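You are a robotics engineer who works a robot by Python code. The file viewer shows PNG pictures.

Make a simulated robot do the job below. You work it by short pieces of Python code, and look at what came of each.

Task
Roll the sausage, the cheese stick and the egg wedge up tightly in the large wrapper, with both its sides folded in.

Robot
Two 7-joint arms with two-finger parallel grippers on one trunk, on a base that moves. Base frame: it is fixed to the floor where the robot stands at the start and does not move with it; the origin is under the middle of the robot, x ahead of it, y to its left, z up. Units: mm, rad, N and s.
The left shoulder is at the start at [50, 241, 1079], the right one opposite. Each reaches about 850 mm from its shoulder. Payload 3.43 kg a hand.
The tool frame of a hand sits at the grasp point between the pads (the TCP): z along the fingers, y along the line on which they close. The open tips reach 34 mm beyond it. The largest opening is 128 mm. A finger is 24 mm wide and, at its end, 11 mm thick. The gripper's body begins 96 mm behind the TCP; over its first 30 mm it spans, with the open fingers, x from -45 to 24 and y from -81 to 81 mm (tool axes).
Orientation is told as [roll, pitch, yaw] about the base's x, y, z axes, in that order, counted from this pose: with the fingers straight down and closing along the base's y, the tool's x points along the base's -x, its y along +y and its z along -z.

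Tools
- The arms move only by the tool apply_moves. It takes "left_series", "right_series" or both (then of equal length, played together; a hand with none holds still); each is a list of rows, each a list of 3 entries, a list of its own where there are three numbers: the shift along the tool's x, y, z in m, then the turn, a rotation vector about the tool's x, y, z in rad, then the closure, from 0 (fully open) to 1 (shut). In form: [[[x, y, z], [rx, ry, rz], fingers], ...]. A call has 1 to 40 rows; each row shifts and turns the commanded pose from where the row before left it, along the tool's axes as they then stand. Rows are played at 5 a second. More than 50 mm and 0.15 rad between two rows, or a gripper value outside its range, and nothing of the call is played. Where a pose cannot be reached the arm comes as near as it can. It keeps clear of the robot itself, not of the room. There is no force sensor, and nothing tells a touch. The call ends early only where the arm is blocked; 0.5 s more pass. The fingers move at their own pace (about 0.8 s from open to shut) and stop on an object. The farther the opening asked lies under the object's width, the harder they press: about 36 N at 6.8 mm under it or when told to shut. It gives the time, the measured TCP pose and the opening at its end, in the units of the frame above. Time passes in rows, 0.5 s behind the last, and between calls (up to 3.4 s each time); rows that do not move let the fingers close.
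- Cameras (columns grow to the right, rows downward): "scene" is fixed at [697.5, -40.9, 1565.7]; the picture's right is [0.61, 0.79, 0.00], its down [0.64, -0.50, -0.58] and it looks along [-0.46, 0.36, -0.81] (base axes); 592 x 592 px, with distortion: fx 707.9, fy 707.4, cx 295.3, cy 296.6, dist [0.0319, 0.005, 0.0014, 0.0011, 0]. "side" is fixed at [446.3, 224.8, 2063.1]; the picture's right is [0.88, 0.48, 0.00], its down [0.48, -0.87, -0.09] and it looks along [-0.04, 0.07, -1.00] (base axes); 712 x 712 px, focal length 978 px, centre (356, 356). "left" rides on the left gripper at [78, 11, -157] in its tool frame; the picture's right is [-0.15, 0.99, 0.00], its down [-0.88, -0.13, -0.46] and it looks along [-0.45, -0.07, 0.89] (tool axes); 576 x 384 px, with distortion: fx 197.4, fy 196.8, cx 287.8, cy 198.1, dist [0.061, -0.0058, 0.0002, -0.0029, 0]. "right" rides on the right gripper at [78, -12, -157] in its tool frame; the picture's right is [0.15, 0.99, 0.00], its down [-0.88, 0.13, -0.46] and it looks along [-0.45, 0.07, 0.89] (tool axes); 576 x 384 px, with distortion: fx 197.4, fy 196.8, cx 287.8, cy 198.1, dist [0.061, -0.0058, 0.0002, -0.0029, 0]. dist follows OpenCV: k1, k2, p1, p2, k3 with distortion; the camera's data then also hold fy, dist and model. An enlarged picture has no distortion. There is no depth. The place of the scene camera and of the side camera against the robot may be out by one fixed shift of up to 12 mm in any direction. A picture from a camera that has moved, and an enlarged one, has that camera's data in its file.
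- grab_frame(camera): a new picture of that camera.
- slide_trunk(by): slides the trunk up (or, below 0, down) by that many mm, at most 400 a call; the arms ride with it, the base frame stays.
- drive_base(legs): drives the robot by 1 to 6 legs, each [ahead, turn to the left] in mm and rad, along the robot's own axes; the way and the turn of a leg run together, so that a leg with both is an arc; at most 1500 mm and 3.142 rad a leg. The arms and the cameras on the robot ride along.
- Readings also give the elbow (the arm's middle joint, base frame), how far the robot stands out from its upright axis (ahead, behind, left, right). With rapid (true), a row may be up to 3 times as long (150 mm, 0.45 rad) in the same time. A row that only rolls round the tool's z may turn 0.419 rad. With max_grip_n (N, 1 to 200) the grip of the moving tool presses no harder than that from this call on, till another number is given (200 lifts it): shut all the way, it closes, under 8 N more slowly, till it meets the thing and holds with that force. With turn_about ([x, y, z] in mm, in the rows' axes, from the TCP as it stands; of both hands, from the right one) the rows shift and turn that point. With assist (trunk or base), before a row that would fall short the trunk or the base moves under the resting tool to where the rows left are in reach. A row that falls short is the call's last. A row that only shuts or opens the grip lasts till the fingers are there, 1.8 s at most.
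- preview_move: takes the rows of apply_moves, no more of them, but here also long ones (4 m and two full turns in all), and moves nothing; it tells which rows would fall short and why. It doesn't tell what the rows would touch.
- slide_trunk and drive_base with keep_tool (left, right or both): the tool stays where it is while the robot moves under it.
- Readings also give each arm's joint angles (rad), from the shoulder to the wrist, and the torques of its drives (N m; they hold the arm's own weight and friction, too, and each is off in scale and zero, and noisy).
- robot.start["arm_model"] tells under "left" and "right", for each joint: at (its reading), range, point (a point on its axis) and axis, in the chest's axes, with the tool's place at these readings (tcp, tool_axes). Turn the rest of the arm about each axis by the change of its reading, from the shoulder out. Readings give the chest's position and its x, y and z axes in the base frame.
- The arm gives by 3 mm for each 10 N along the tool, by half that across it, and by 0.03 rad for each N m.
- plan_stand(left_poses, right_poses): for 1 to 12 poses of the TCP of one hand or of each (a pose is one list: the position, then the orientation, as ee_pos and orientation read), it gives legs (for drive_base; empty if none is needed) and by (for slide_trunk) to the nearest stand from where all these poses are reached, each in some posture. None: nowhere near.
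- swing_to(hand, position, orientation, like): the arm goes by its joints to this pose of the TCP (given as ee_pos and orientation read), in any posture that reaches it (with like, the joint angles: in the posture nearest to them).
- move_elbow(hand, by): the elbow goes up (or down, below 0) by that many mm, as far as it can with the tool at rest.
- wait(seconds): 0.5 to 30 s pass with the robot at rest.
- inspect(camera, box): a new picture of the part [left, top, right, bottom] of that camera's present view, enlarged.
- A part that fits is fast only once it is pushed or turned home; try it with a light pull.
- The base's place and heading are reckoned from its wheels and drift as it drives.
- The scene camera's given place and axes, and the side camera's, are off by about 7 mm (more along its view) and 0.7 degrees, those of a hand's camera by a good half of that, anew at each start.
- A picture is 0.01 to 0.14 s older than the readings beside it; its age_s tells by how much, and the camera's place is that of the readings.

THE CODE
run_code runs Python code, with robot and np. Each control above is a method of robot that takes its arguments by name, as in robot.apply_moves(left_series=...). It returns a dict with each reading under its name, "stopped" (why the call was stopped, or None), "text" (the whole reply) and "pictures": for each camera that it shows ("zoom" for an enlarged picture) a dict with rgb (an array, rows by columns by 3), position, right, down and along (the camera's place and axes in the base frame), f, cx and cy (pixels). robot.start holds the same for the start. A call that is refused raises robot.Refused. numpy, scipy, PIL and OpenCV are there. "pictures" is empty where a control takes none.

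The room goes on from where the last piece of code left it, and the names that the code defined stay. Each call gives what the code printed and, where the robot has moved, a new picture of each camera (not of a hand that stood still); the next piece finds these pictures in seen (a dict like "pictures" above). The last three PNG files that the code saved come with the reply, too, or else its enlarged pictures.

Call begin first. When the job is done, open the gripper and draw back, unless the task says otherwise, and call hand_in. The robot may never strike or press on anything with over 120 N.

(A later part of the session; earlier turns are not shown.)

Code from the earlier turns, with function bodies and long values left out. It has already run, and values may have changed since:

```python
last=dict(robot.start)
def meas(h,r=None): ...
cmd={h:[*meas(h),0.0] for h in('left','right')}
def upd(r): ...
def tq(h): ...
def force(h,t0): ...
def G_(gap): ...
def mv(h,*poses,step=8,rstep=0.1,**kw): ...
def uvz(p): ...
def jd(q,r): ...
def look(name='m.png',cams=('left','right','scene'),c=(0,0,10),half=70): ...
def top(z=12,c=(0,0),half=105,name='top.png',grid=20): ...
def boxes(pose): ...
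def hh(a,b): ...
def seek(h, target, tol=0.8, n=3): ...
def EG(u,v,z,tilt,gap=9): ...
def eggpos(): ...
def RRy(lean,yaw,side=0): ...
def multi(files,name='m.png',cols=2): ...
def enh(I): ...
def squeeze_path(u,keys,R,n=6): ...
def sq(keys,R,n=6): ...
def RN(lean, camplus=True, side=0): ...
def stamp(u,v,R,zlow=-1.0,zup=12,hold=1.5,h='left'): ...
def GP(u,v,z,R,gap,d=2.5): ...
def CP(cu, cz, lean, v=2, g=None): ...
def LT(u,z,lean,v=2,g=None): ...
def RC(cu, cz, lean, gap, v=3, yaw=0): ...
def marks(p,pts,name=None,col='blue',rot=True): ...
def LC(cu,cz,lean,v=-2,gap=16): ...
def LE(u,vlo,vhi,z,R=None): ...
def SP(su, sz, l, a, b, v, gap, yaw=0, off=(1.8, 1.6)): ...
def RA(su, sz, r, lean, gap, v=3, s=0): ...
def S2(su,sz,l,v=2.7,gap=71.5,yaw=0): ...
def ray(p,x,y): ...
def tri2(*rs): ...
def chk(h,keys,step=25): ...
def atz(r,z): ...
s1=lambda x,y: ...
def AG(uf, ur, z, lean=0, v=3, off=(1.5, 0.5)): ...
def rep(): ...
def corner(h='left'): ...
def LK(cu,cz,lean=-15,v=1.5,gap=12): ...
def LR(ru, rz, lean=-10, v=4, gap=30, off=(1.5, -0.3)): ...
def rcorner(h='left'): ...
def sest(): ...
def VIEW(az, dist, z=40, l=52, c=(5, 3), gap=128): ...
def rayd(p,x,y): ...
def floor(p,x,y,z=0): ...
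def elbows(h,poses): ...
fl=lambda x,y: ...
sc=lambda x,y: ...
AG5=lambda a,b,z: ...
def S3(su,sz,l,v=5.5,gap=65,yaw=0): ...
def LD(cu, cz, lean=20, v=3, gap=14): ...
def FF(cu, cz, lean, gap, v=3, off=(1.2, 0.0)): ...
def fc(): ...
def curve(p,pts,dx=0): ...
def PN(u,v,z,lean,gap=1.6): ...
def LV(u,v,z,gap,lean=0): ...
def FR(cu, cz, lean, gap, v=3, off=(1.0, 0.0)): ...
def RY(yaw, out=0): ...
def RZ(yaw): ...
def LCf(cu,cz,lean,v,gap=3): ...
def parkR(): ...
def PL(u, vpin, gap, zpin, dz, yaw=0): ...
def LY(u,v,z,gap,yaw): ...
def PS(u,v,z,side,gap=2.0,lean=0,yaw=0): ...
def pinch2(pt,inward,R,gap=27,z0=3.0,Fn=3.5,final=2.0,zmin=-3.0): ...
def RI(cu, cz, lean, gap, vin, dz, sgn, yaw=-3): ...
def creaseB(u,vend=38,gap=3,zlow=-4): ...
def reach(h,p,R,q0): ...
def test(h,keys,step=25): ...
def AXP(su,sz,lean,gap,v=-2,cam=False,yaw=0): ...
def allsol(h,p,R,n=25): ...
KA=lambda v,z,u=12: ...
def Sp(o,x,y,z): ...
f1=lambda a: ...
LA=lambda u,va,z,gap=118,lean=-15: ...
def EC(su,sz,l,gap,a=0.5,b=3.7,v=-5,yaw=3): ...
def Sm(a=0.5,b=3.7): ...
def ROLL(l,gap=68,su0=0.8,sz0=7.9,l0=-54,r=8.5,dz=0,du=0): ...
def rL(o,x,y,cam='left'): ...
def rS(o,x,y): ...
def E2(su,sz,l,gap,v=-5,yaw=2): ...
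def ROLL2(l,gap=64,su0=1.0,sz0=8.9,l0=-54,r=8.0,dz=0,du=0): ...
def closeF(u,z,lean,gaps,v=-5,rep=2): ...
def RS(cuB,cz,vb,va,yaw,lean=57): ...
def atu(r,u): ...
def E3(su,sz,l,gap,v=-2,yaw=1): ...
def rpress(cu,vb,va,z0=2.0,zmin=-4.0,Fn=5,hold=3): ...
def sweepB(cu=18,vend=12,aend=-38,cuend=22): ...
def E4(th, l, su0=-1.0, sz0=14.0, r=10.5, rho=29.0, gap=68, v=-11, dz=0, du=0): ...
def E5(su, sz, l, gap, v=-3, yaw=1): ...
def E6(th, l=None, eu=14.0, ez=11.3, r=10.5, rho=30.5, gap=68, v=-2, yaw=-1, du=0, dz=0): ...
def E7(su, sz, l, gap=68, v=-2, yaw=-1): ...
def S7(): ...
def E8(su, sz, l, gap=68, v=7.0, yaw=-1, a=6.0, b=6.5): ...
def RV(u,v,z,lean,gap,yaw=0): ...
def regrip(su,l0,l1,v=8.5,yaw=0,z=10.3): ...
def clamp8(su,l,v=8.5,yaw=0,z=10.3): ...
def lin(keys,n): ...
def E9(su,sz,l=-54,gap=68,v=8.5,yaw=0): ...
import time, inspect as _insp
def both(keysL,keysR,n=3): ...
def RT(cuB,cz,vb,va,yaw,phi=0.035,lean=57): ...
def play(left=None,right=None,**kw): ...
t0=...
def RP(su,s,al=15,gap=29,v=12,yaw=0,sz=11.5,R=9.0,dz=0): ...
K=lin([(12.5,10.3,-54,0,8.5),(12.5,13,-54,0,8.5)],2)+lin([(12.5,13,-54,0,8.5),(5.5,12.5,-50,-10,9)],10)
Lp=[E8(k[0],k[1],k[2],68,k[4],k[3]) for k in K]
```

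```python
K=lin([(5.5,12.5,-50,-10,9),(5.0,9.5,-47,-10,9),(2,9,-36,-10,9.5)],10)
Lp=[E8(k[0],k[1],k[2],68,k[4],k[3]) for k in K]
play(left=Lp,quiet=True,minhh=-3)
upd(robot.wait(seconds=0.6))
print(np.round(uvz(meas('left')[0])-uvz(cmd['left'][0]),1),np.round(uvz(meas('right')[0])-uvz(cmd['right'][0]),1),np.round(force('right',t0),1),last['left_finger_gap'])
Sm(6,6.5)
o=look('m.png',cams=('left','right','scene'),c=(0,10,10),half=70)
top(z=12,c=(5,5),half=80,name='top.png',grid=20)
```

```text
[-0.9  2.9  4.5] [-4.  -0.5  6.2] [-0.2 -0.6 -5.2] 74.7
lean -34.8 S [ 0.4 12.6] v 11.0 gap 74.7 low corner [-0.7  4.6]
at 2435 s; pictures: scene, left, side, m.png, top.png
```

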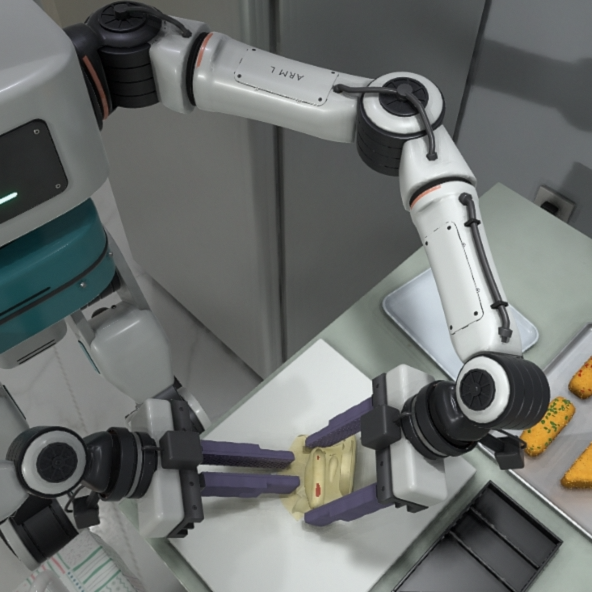

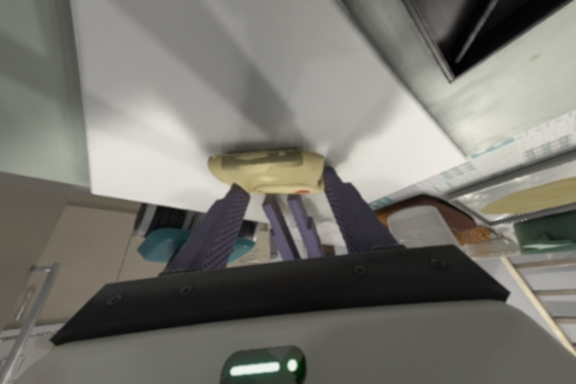

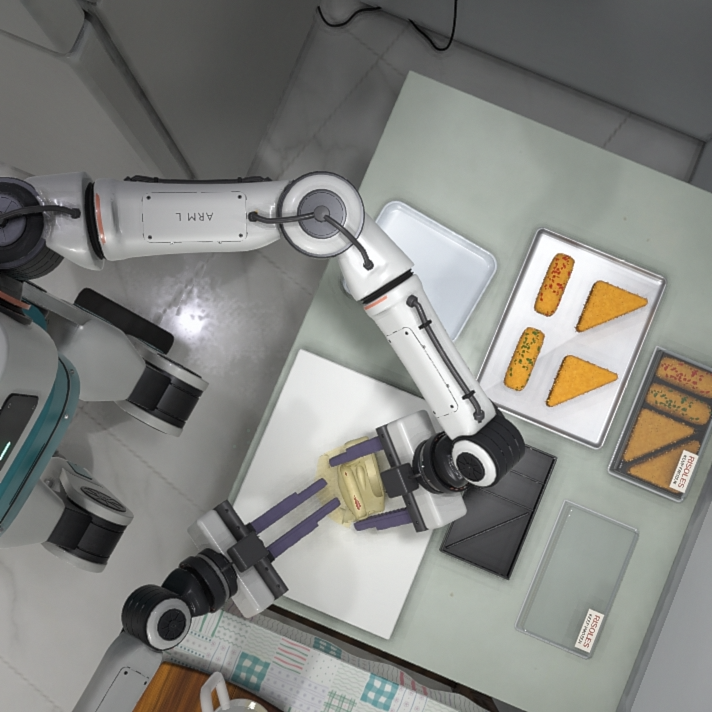

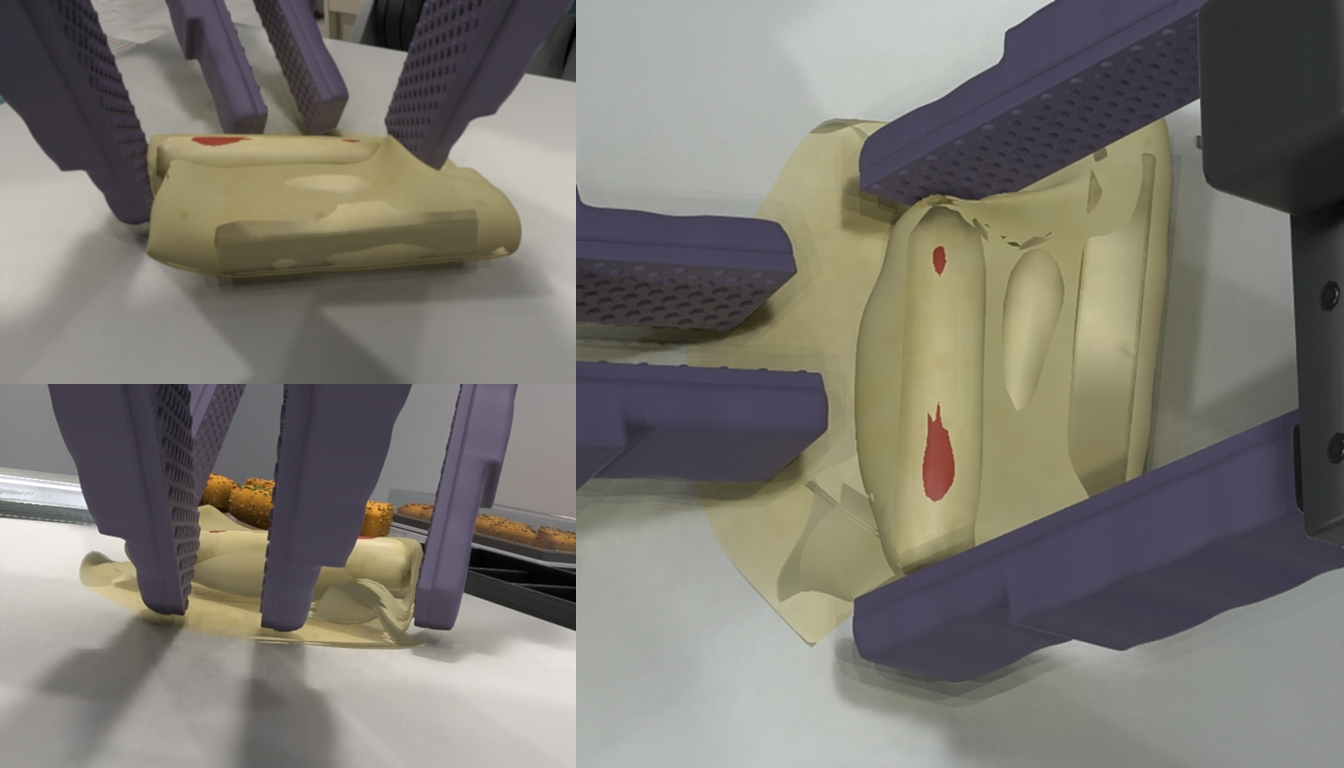

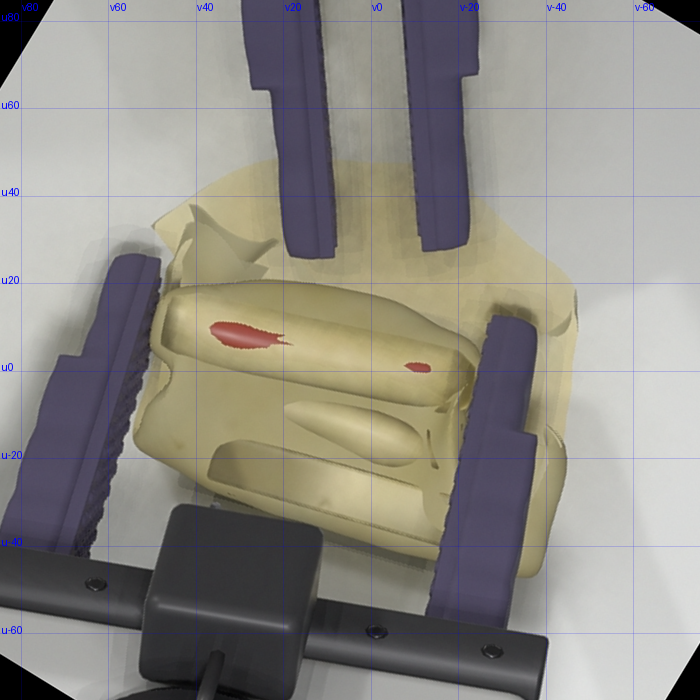

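```python
import os,glob
fs=sorted(glob.glob('*.png'),key=os.path.getmtime)
print(os.getcwd(),[(f,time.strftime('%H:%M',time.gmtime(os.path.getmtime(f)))) for f in fs])
from PIL import Image
st=robot.start['pictures']
print({k:v['rgb'].shape for k,v in st.items()})
a=Image.fromarray(st['scene']['rgb']).crop((200,340,480,592)).resize((840,756),Image.LANCZOS)
b=Image.fromarray(st['side']['rgb']).crop((220,340,500,640)).resize((706,756),Image.LANCZOS)
im=Image.new('RGB',(1546,756)); im.paste(a,(0,0)); im.paste(b,(840,0)); im.save('start_.png')
```

```text
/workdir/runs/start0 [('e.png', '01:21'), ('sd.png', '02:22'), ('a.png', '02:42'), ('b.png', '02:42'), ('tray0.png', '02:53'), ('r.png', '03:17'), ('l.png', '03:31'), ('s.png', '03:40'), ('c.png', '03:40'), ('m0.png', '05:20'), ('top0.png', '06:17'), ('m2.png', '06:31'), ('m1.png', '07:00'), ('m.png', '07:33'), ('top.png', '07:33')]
{'scene': (592, 592, 3), 'right': (384, 576, 3), 'left': (384, 576, 3), 'side': (712, 712, 3)}
at 2435 s; pictures: start_.png
```

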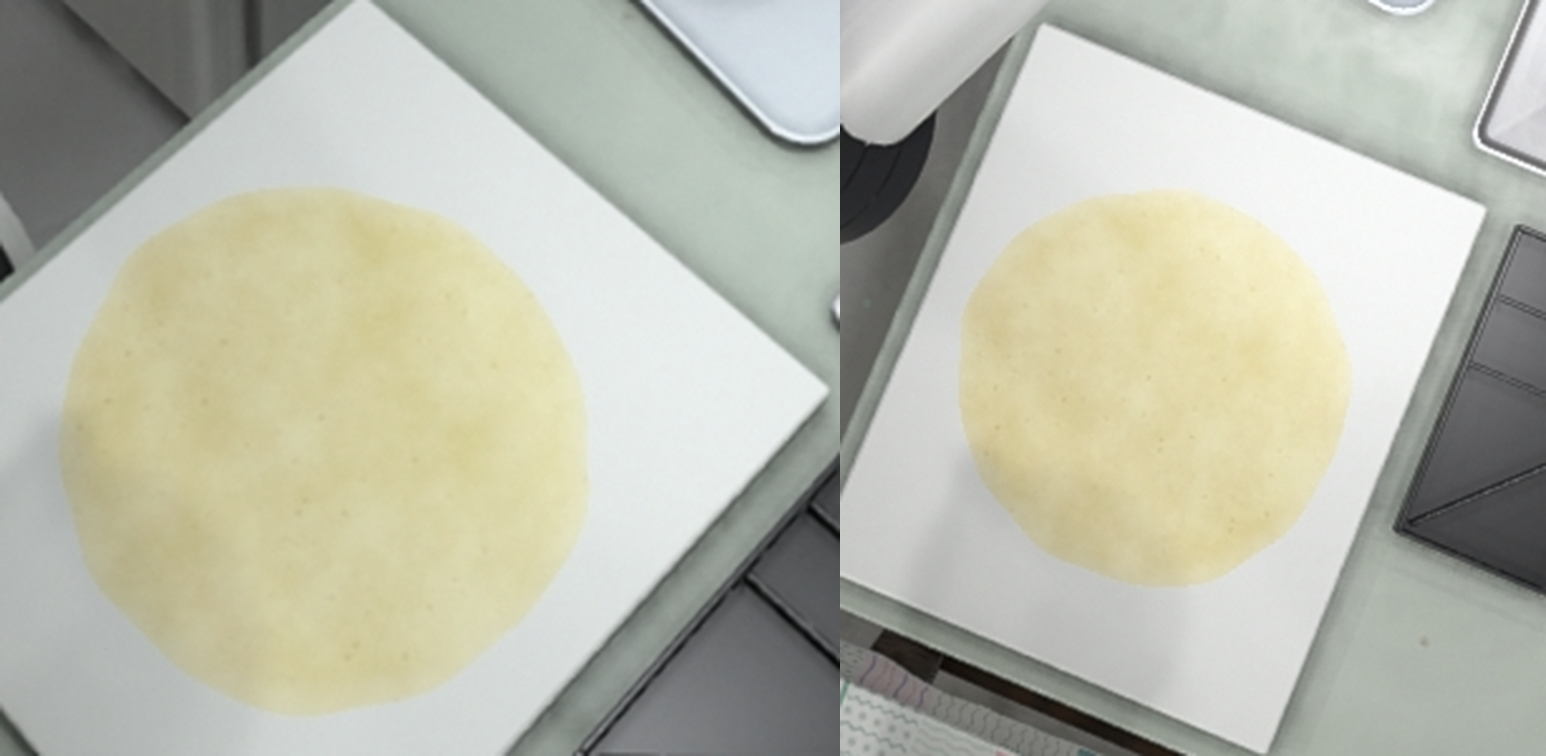

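View /workdir/runs/start0/e.png

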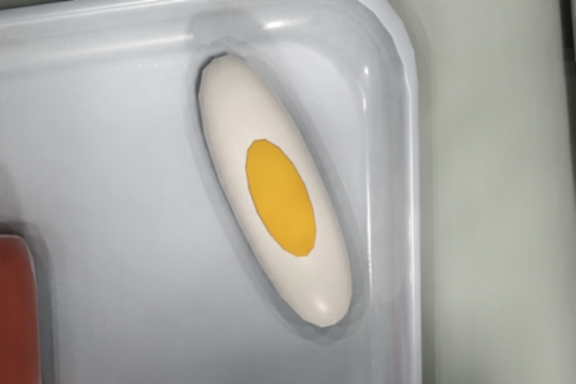

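View /workdir/runs/start0/a.png

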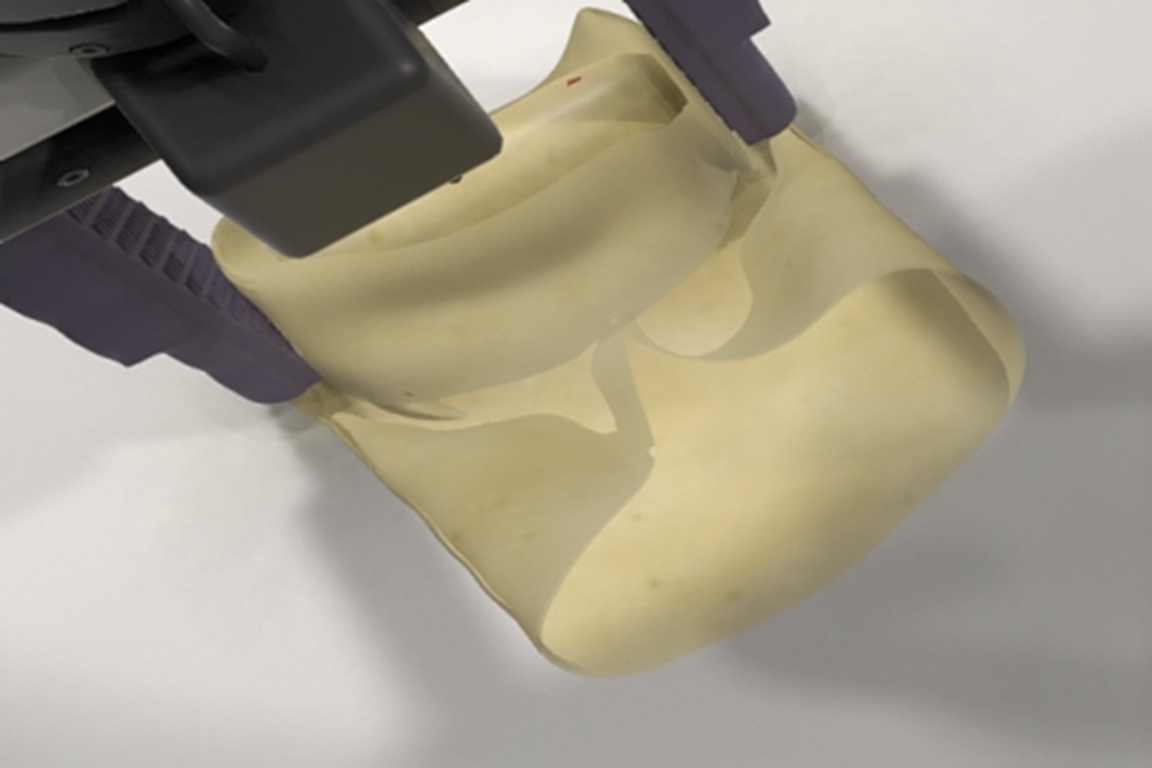

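View /workdir/runs/start0/top0.png

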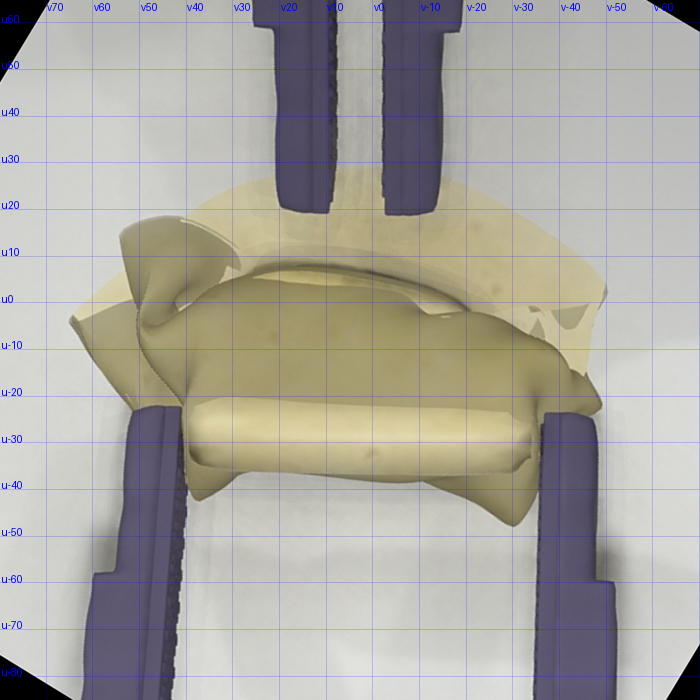

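```python
K=lin([(2,9,-36,-10,9.5),(4.5,9,-10,-10,9)],10)
Lp=[E8(k[0],k[1],k[2],68,k[4],k[3]) for k in K]
print(chk('left',[Lp[-1]],step=10)[1])
play(left=Lp,quiet=True,minhh=2)
upd(robot.wait(seconds=0.6))
print(np.round(uvz(meas('left')[0])-uvz(cmd['left'][0]),1),np.round(uvz(meas('right')[0])-uvz(cmd['right'][0]),1),np.round(force('right',t0),1),last['left_finger_gap'])
Sm(6,6.5)
o=look('m.png',cams=('left','right','scene'),c=(0,10,10),half=70)
```

```text
(259, 10, 194, 101)
[-1.6  4.4  2. ] [-4.1 -0.6  6.2] [-0.6 -1.3 -4.8] 74.7
lean -9.7 S [ 2.2 10. ] v 12.0 gap 74.7 low corner [-2.2  3.2]
at 2438 s; pictures: scene, left, side, m.png
```

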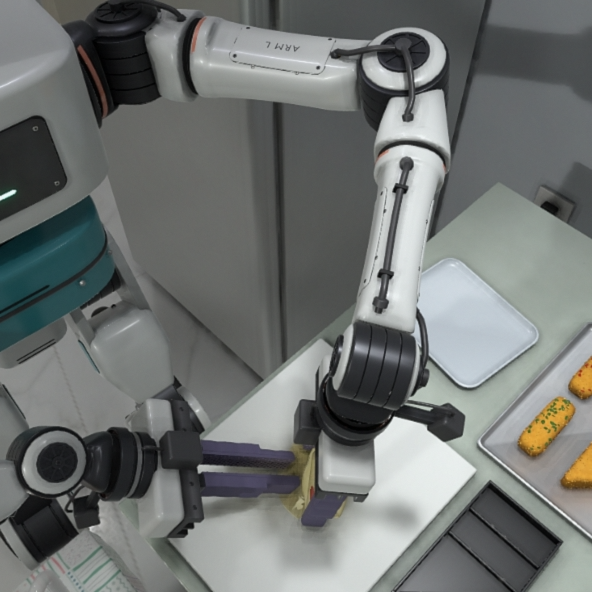

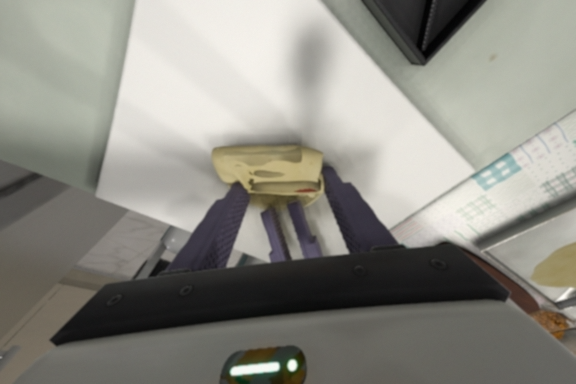

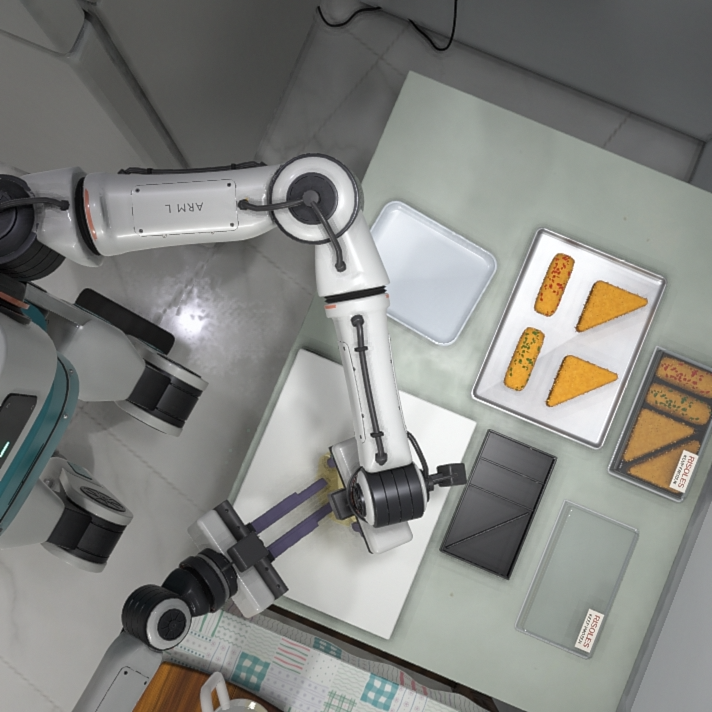

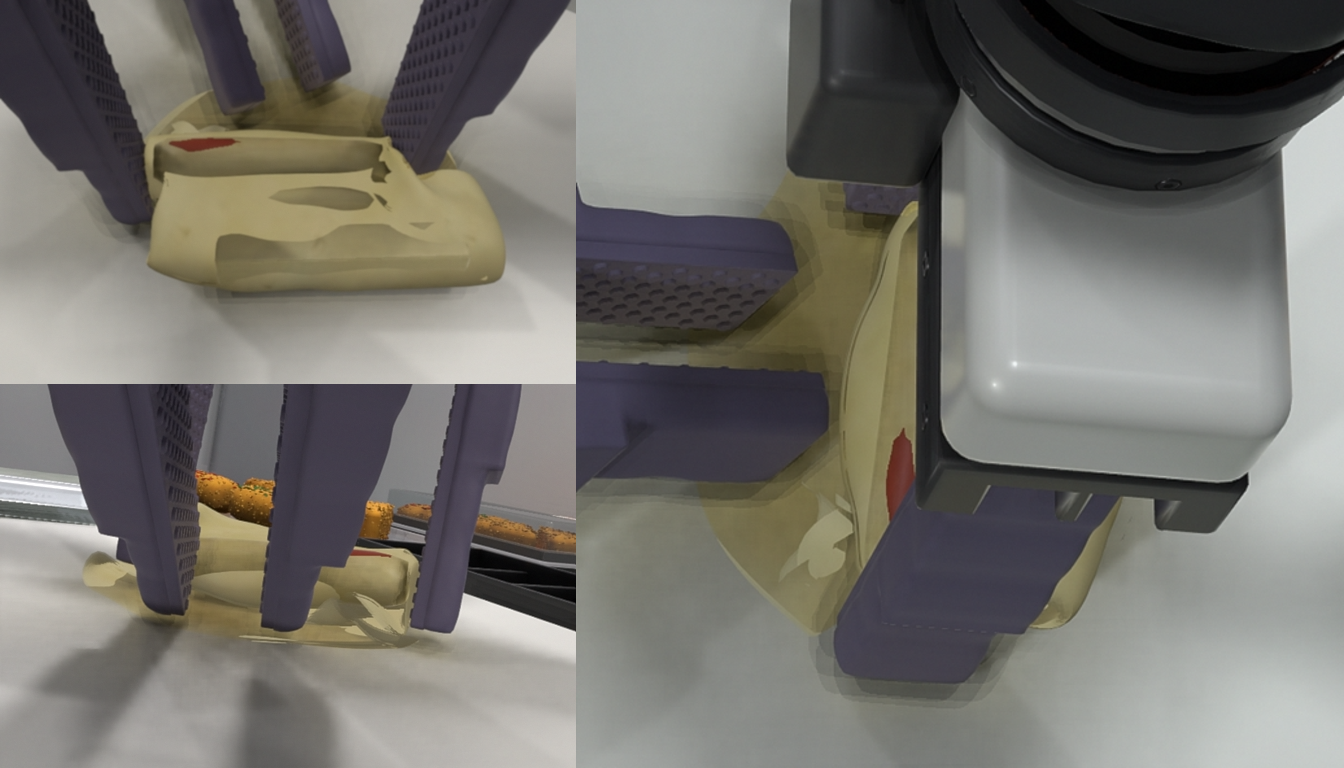

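```python
print('red',tri2(rL(o,203,145,'left'),rS(o,901,475)), tri2(rL(o,372,553-384,'right'),rS(o,901,475)))
for (x,y,z) in ((890,500,19),(912,300,19),(843,420,4),(870,270,5),(858,540,5),(700,490,1),(815,635,1),(765,210,1)):
    print('S',(x,y),np.round(atz(rS(o,x,y),z),1))
for (x,y,z) in ((160,160,15),(385,158,15),(270,158,17),(325,197,17),(217,262,14),(468,258,14)):
    print('L',(x,y),np.round(atz(rL(o,x,y,'left'),z),1))
for al in (57,50):
  for g in (20,30,36):
    p=RC(6,22,al,g,11,-11)
    print(al,g,round(float(hh([cmd['left'][0],cmd['left'][1],G_(75)],p)),1),chk('right',[p],step=15)[1])
```

```text
red (array([14.2, 30.5, 24.8]), [0.8, 0.8]) (array([ 23.8,  37.3, 112.9]), [22.9, 22.9])
S (890, 500) [16.7 31.9 19. ]
S (912, 300) [ 6.8 -4.4 19. ]
S (843, 420) [21.7 10.5  4. ]
S (870, 270) [ 12.4 -16.9   5. ]
S (858, 540) [22.5 33.3  5. ]
S (700, 490) [49.2 18.6  1. ]
S (815, 635) [32.5 47.8  1. ]
S (765, 210) [ 29.9 -33.3   1. ]
L (160, 160) [19.6 44.3 15. ]
L (385, 158) [ -1.7 -20.6  15. ]
L (270, 158) [ 8.2 12.7 17. ]
L (325, 197) [-9.6  1.9 17. ]
L (217, 262) [-17.7  36.5  14. ]
L (468, 258) [-38.2 -28.8  14. ]
57 20 0.0 (29, 0, 35, 19)
57 30 0.0 (29, 0, 35, 19)
57 36 0.0 (29, 0, 35, 19)
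50 20 0.0 (28, 0, 35, 25)
50 30 0.0 (28, 0, 35, 25)
50 36 0.0 (28, 0, 35, 25)
at 2438 s; pictures: none, as the robot has not moved
```

```python
K=lin([(41.5,-4.5,8,-10,4.5,0.02),(39,-3,8,-10,4.5,0.02),(39,5,8,-10,4.5,0.02),(55,10,8,-10,0,0.0)],9)
play(right=[RT(*k) for k in K],quiet=True,minhh=2)
for g in (78,81,85):
    mv('left',E8(4.5,10,-10,g,9,-10),quiet=True); upd(robot.wait(seconds=0.6))
mv('left',E8(4.5,20,-10,86,9,-10),step=2,quiet=True)
mv('left',E8(3,34,-14,88,9,-10),step=4,quiet=True)
ps,c=chk('left',[E8(-10,38,-30,88,11,-10),E8(-30,36,-52,88,14,-10)],step=8); print(c)
play(left=ps,quiet=True)
o=look('m.png',cams=('left','right','scene'),c=(5,10,10),half=70)
top(z=12,c=(5,5),half=80,name='top.png',grid=20)
print(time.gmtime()[3:5])
```

```text
(303, 35, 219, 61)
(7, 42)
at 2449 s; pictures: scene, right, left, side, m.png, top.png
```

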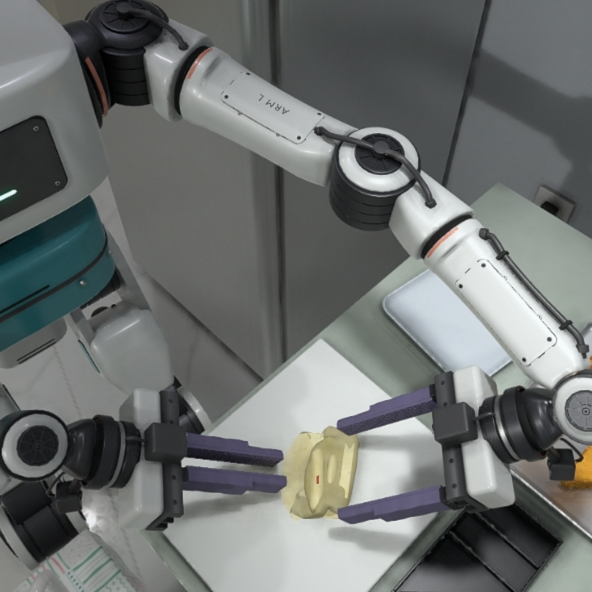

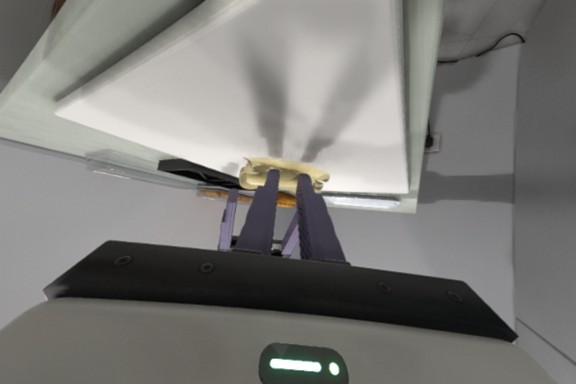

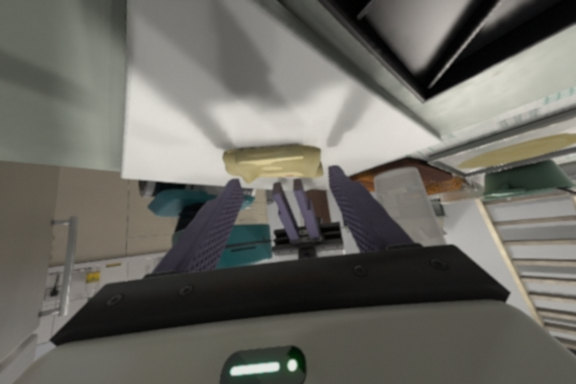

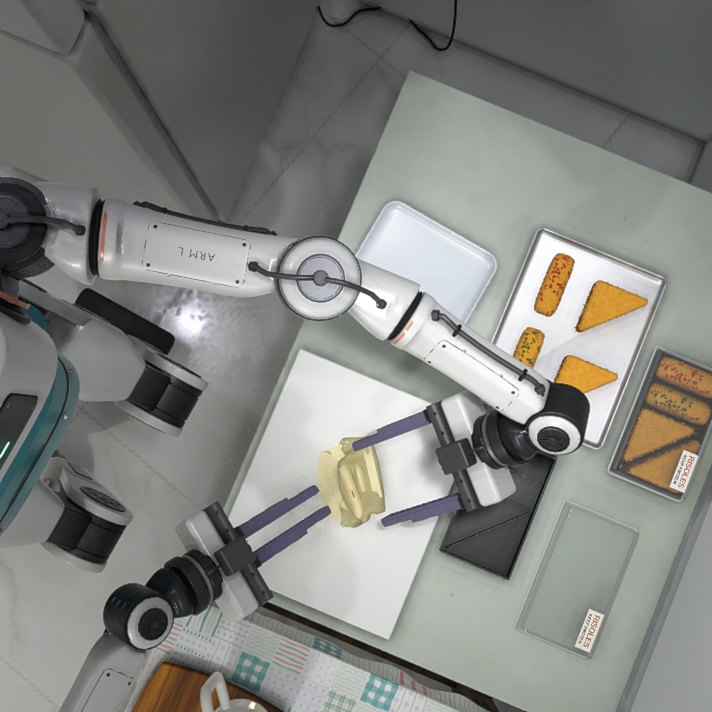

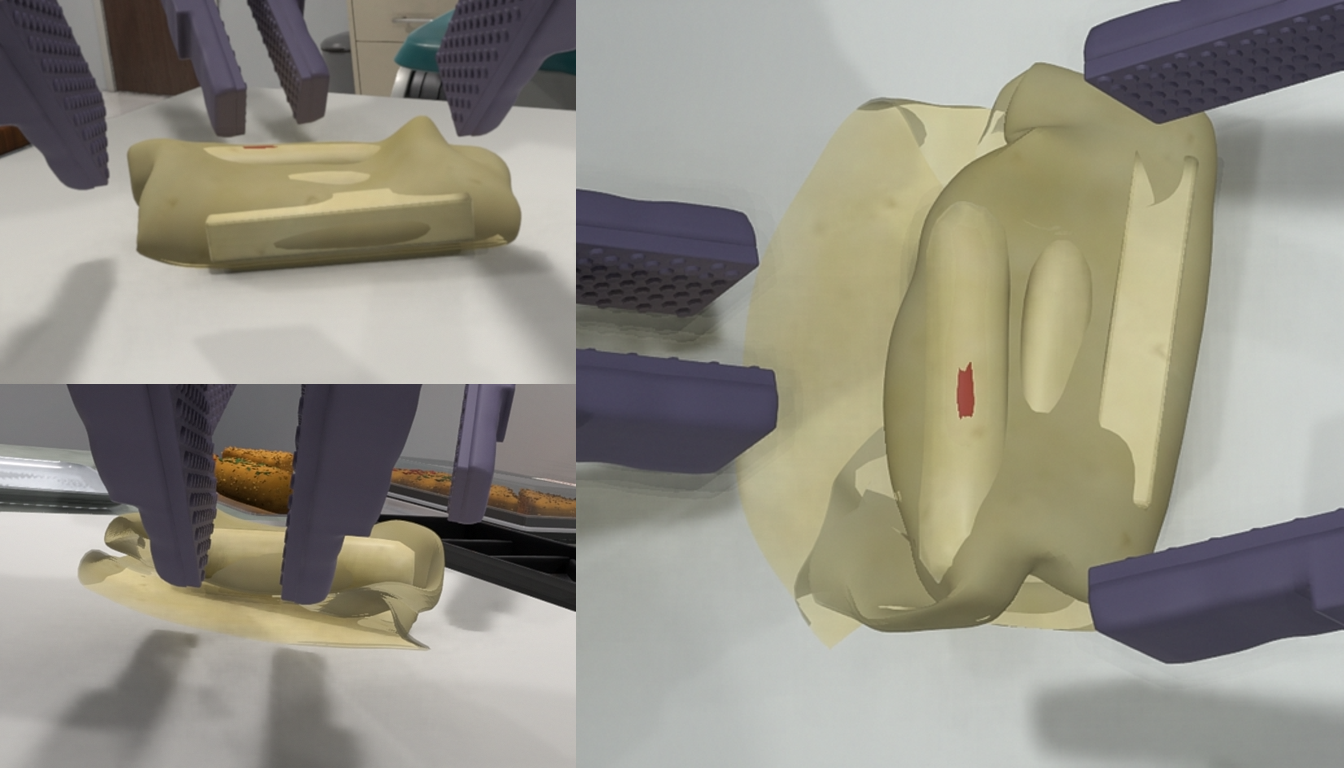

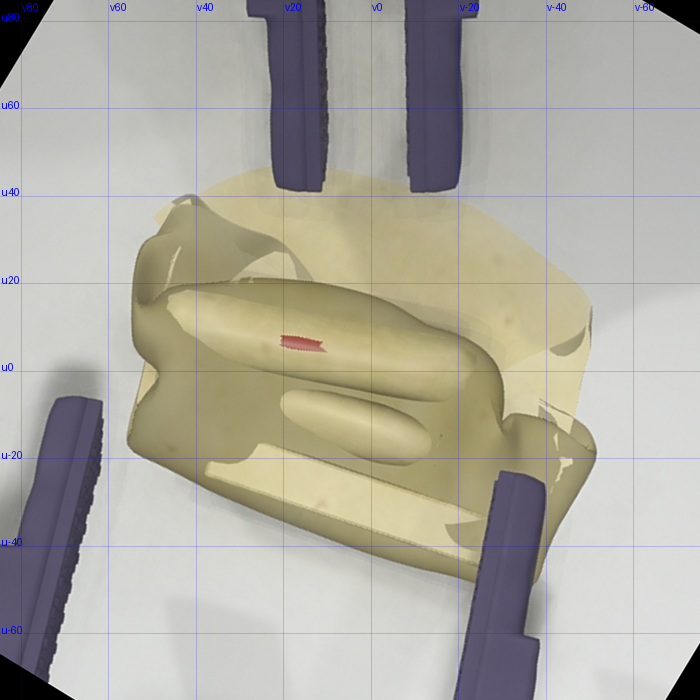

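```python
mv('left',E8(-45,30,-52,60,18,-10),step=6,quiet=True)
keys=[RC(50,30,50,25,3,-5),RC(30,38,30,25,7,-12),RP(6.5,3,18,25,11,-12,dz=10)]
ps,c=chk('right',keys,step=10); print(c)
if c[0]>=15 and c[2]>=15 and c[1]>=8:
    play(right=ps,quiet=True)
    upd(robot.wait(seconds=0.6)); t0=tq('right')
    print(np.round(uvz(meas('right')[0])-uvz(cmd['right'][0]),1))
    o=look('m.png',cams=('left','right','scene'),c=(5,10,10),half=70)
    top(z=12,c=(5,5),half=80,name='top.png',grid=20)
```

```text
Traceback (most recent call last):
  File "code219", line 7, in play
    return _play4(left=left,right=right,**kw)
  File "code79", line 23, in play
    return _play3(left=left,right=right,**kw)
  File "code30", line 21, in play
    return _play2(left=left,right=right,**kw)
  File "code7", line 33, in play
    if 'every row is in reach' not in t: raise RuntimeError('preview: '+t)
                                         ^^^^^^^^^^^^^^^^^^^^^^^^^^^^^^^^^
RuntimeError: preview: left hand would fall short: row 3 (row 3: joint 6 at its end (1 is at the shoulder); short by 4.0 mm and 0.0 rad; the last pose is in reach with the trunk moved by -50.0 mm; with assist the robot looks for a place from which the rows are in reach)
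at 2449 s; pictures: scene, side
```

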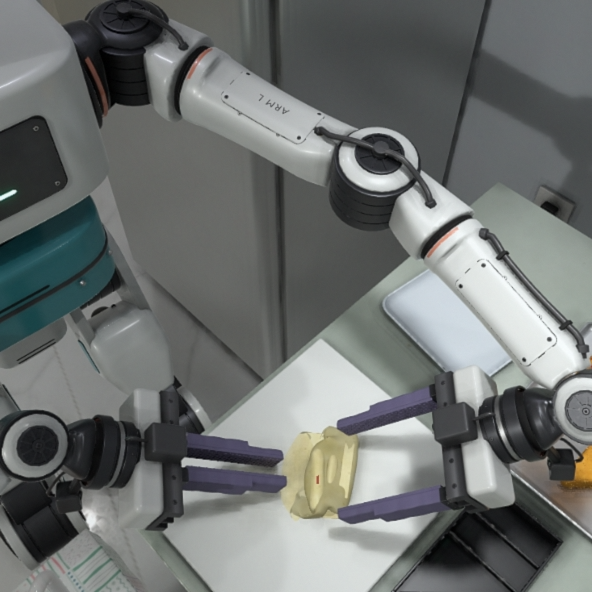

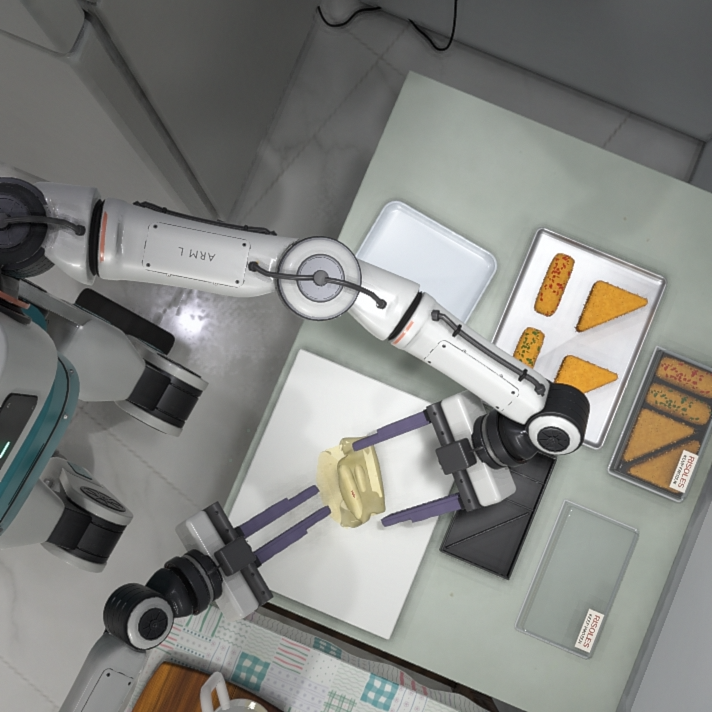

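```python
keys=[RC(50,30,50,25,3,-5),RC(30,38,30,25,7,-12),RP(6.5,3,18,25,11,-12,dz=10)]
ps,c=chk('right',keys,step=10); print(c)
if c[0]>=15 and c[2]>=15 and c[1]>=8:
    play(right=ps,quiet=True)
    upd(robot.wait(seconds=0.6)); t0=tq('right')
    print(np.round(uvz(meas('right')[0])-uvz(cmd['right'][0]),1))
    o=look('m.png',cams=('left','right','scene'),c=(5,10,10),half=70)
    top(z=12,c=(5,5),half=80,name='top.png',grid=20)
```

```text
(46, 18, 39, 42)
[-2.7  2.8  2.7]
at 2453 s; pictures: scene, right, side, m.png, top.png
```

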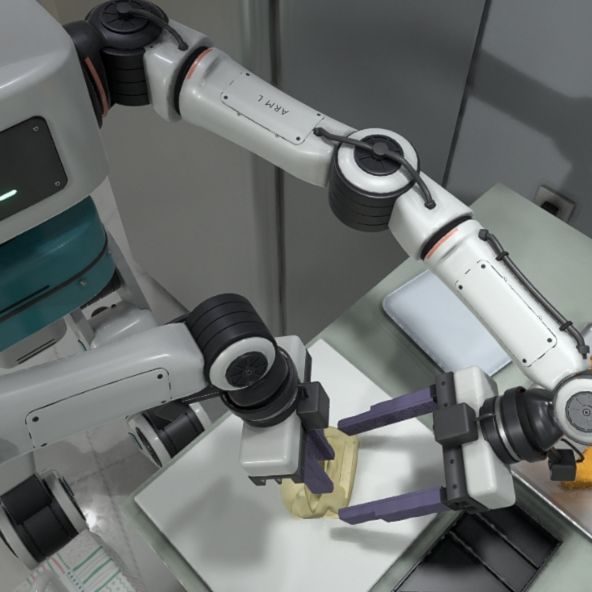

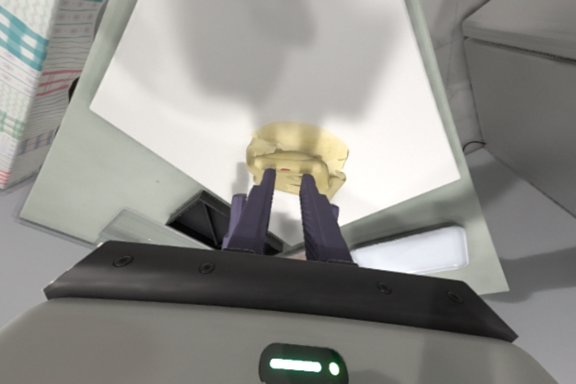

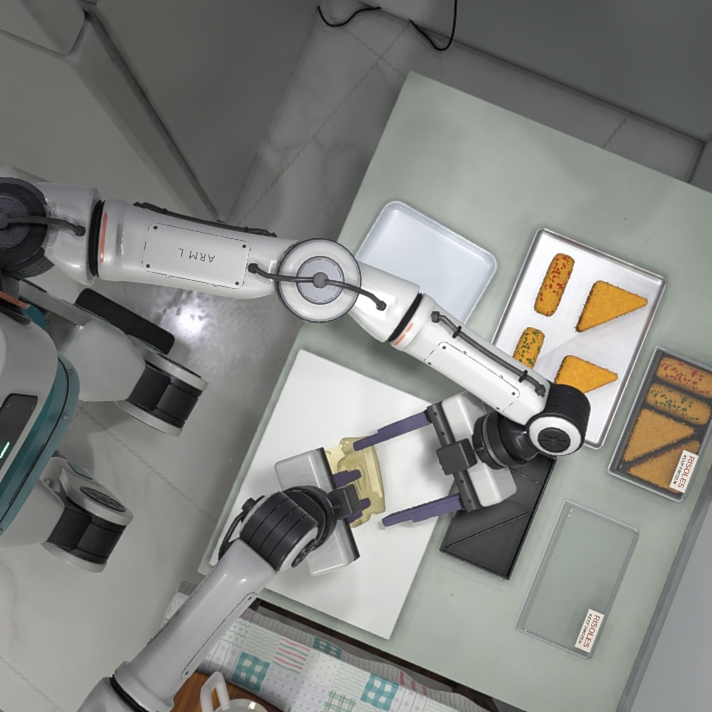

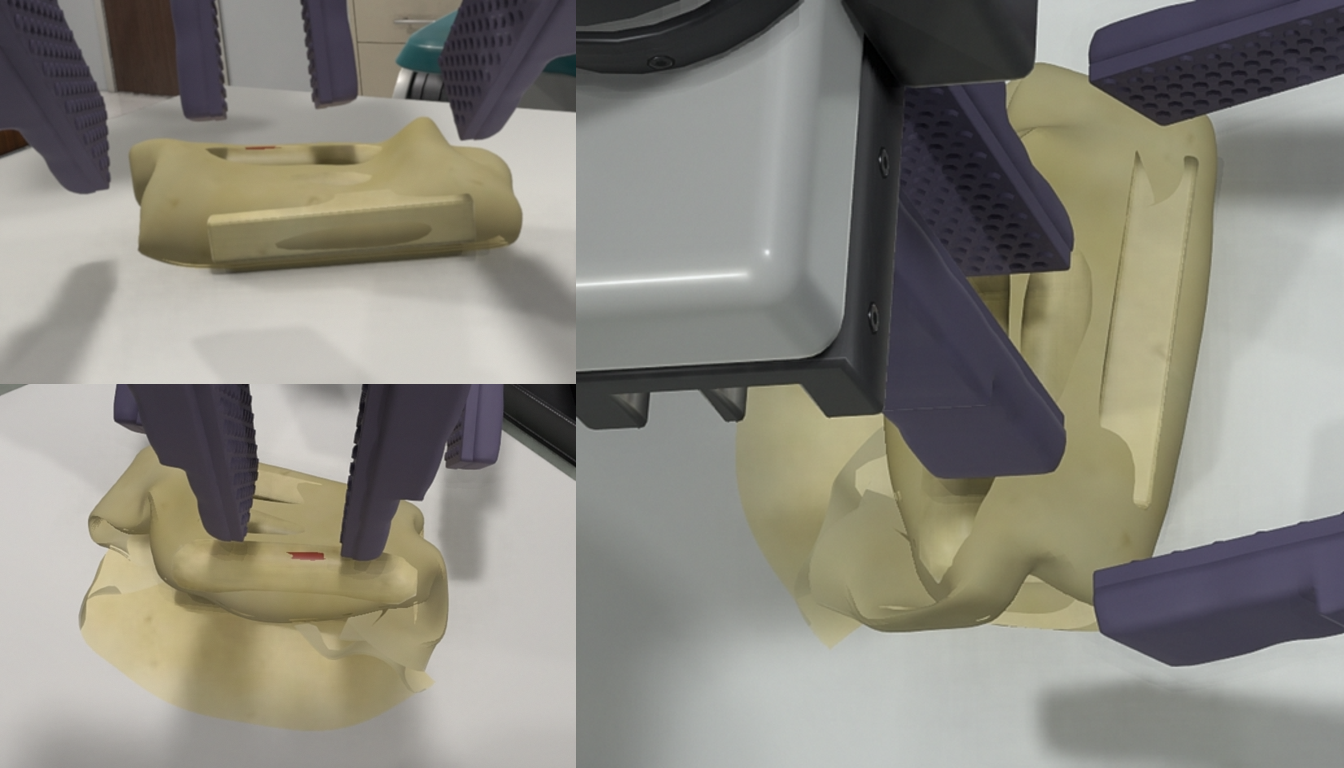

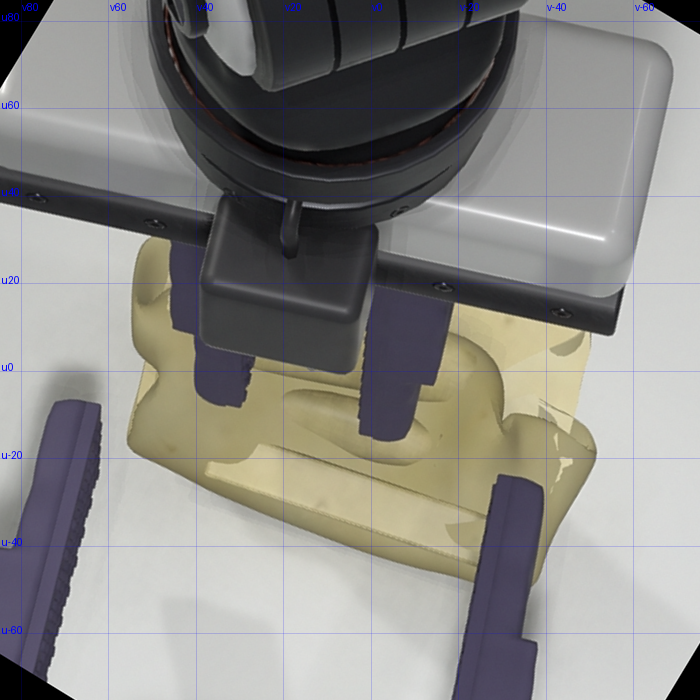

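```python
VV=8.5
mv('right',RP(7,3,18,25,VV,-12,dz=6),step=2,quiet=True); upd(robot.wait(seconds=0.5)); t0=tq('right')
e0=(uvz(meas('right')[0])-uvz(cmd['right'][0]))[2]; print('free',e0)
for dz in (3.5,1.5,0,-1.5,-3):
    mv('right',RP(7,3,18,25,VV,-12,dz=dz),step=2,quiet=True); upd(robot.wait(seconds=0.5))
    e=uvz(meas('right')[0])-uvz(cmd['right'][0]); f=force('right',t0)
    print(dz,np.round(e,1),np.round(f,1))
    if f[2]<-4.0: break
DZ=dz
o=look('m.png',cams=('left','right','scene'),c=(5,10,10),half=70)
```

```text
free 3.723416849933983
3.5 [-2.4 -0.   3.1] [-0.2  0.3  0.1]
1.5 [-2.2  1.8  4.9] [-0.2 -0.3 -0. ]
0 [-1.1  1.   4.8] [ 0.1  0.  -0.3]
-1.5 [-2.9 -0.3  2.4] [-0.1  0.9 -0.4]
-3 [-2.2  1.   3.3] [-0.   0.4 -1. ]
at 2462 s; pictures: scene, right, side, m.png
```

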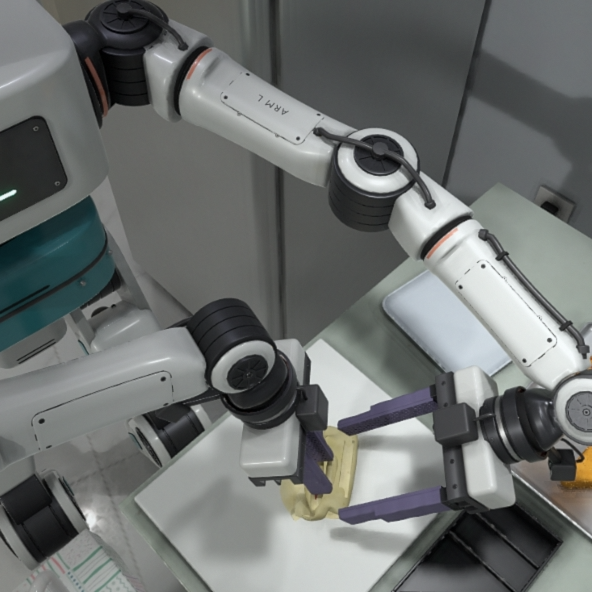

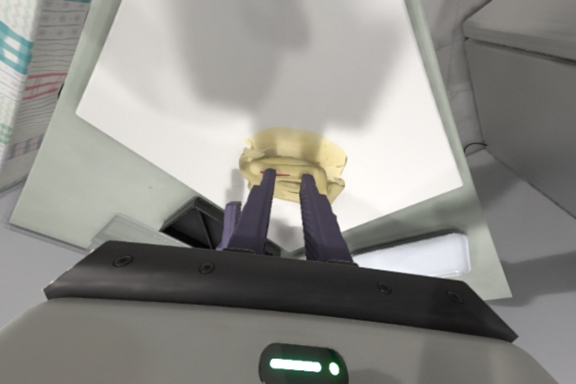

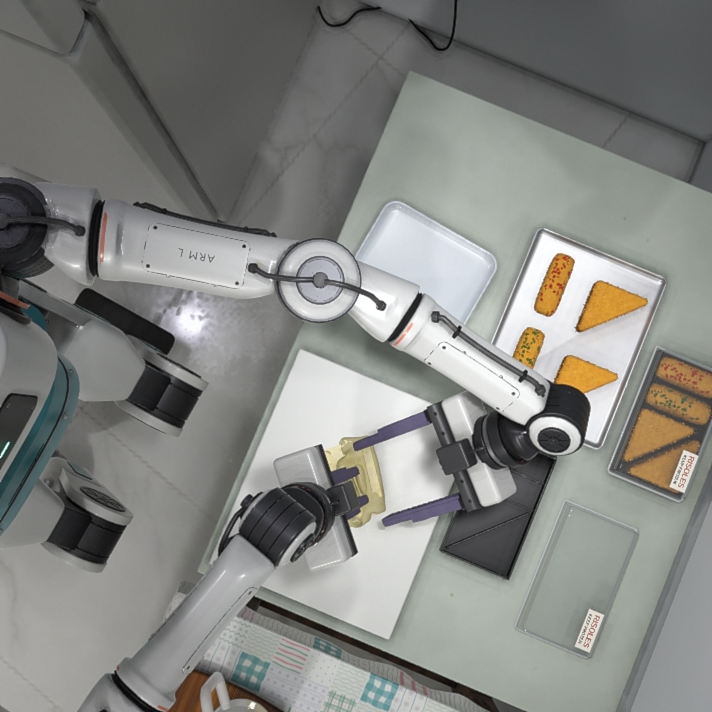

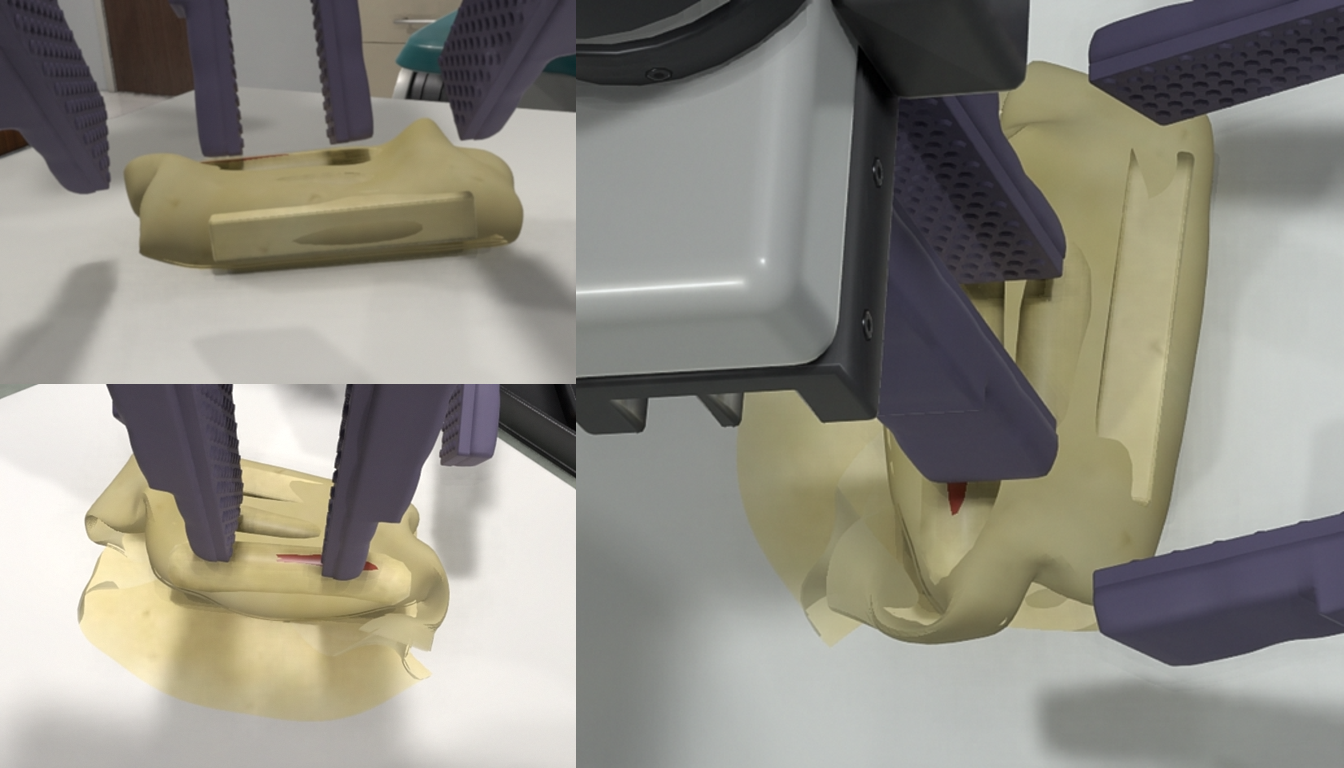

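```python
for dz in (-4.2,-5.2,-6.2,-7.2):
    mv('right',RP(7,3,18,25,VV,-12,dz=dz),step=2,quiet=True); upd(robot.wait(seconds=0.5))
    e=uvz(meas('right')[0])-uvz(cmd['right'][0]); f=force('right',t0)
    print(dz,np.round(e,1),np.round(f,1))
    if f[2]<-3.0: break
DZ=dz
o=look('m.png',cams=('left','right','scene'),c=(5,10,10),half=70)
```

```text
-4.2 [-3.3  1.3  4. ] [-0.3  0.  -1.8]
-5.2 [-1.7  1.4  4.7] [ 0.   0.5 -2.9]
-6.2 [-2.3  1.7  5.5] [ 0.6  1.3 -4.3]
at 2466 s; pictures: scene, side, m.png
```

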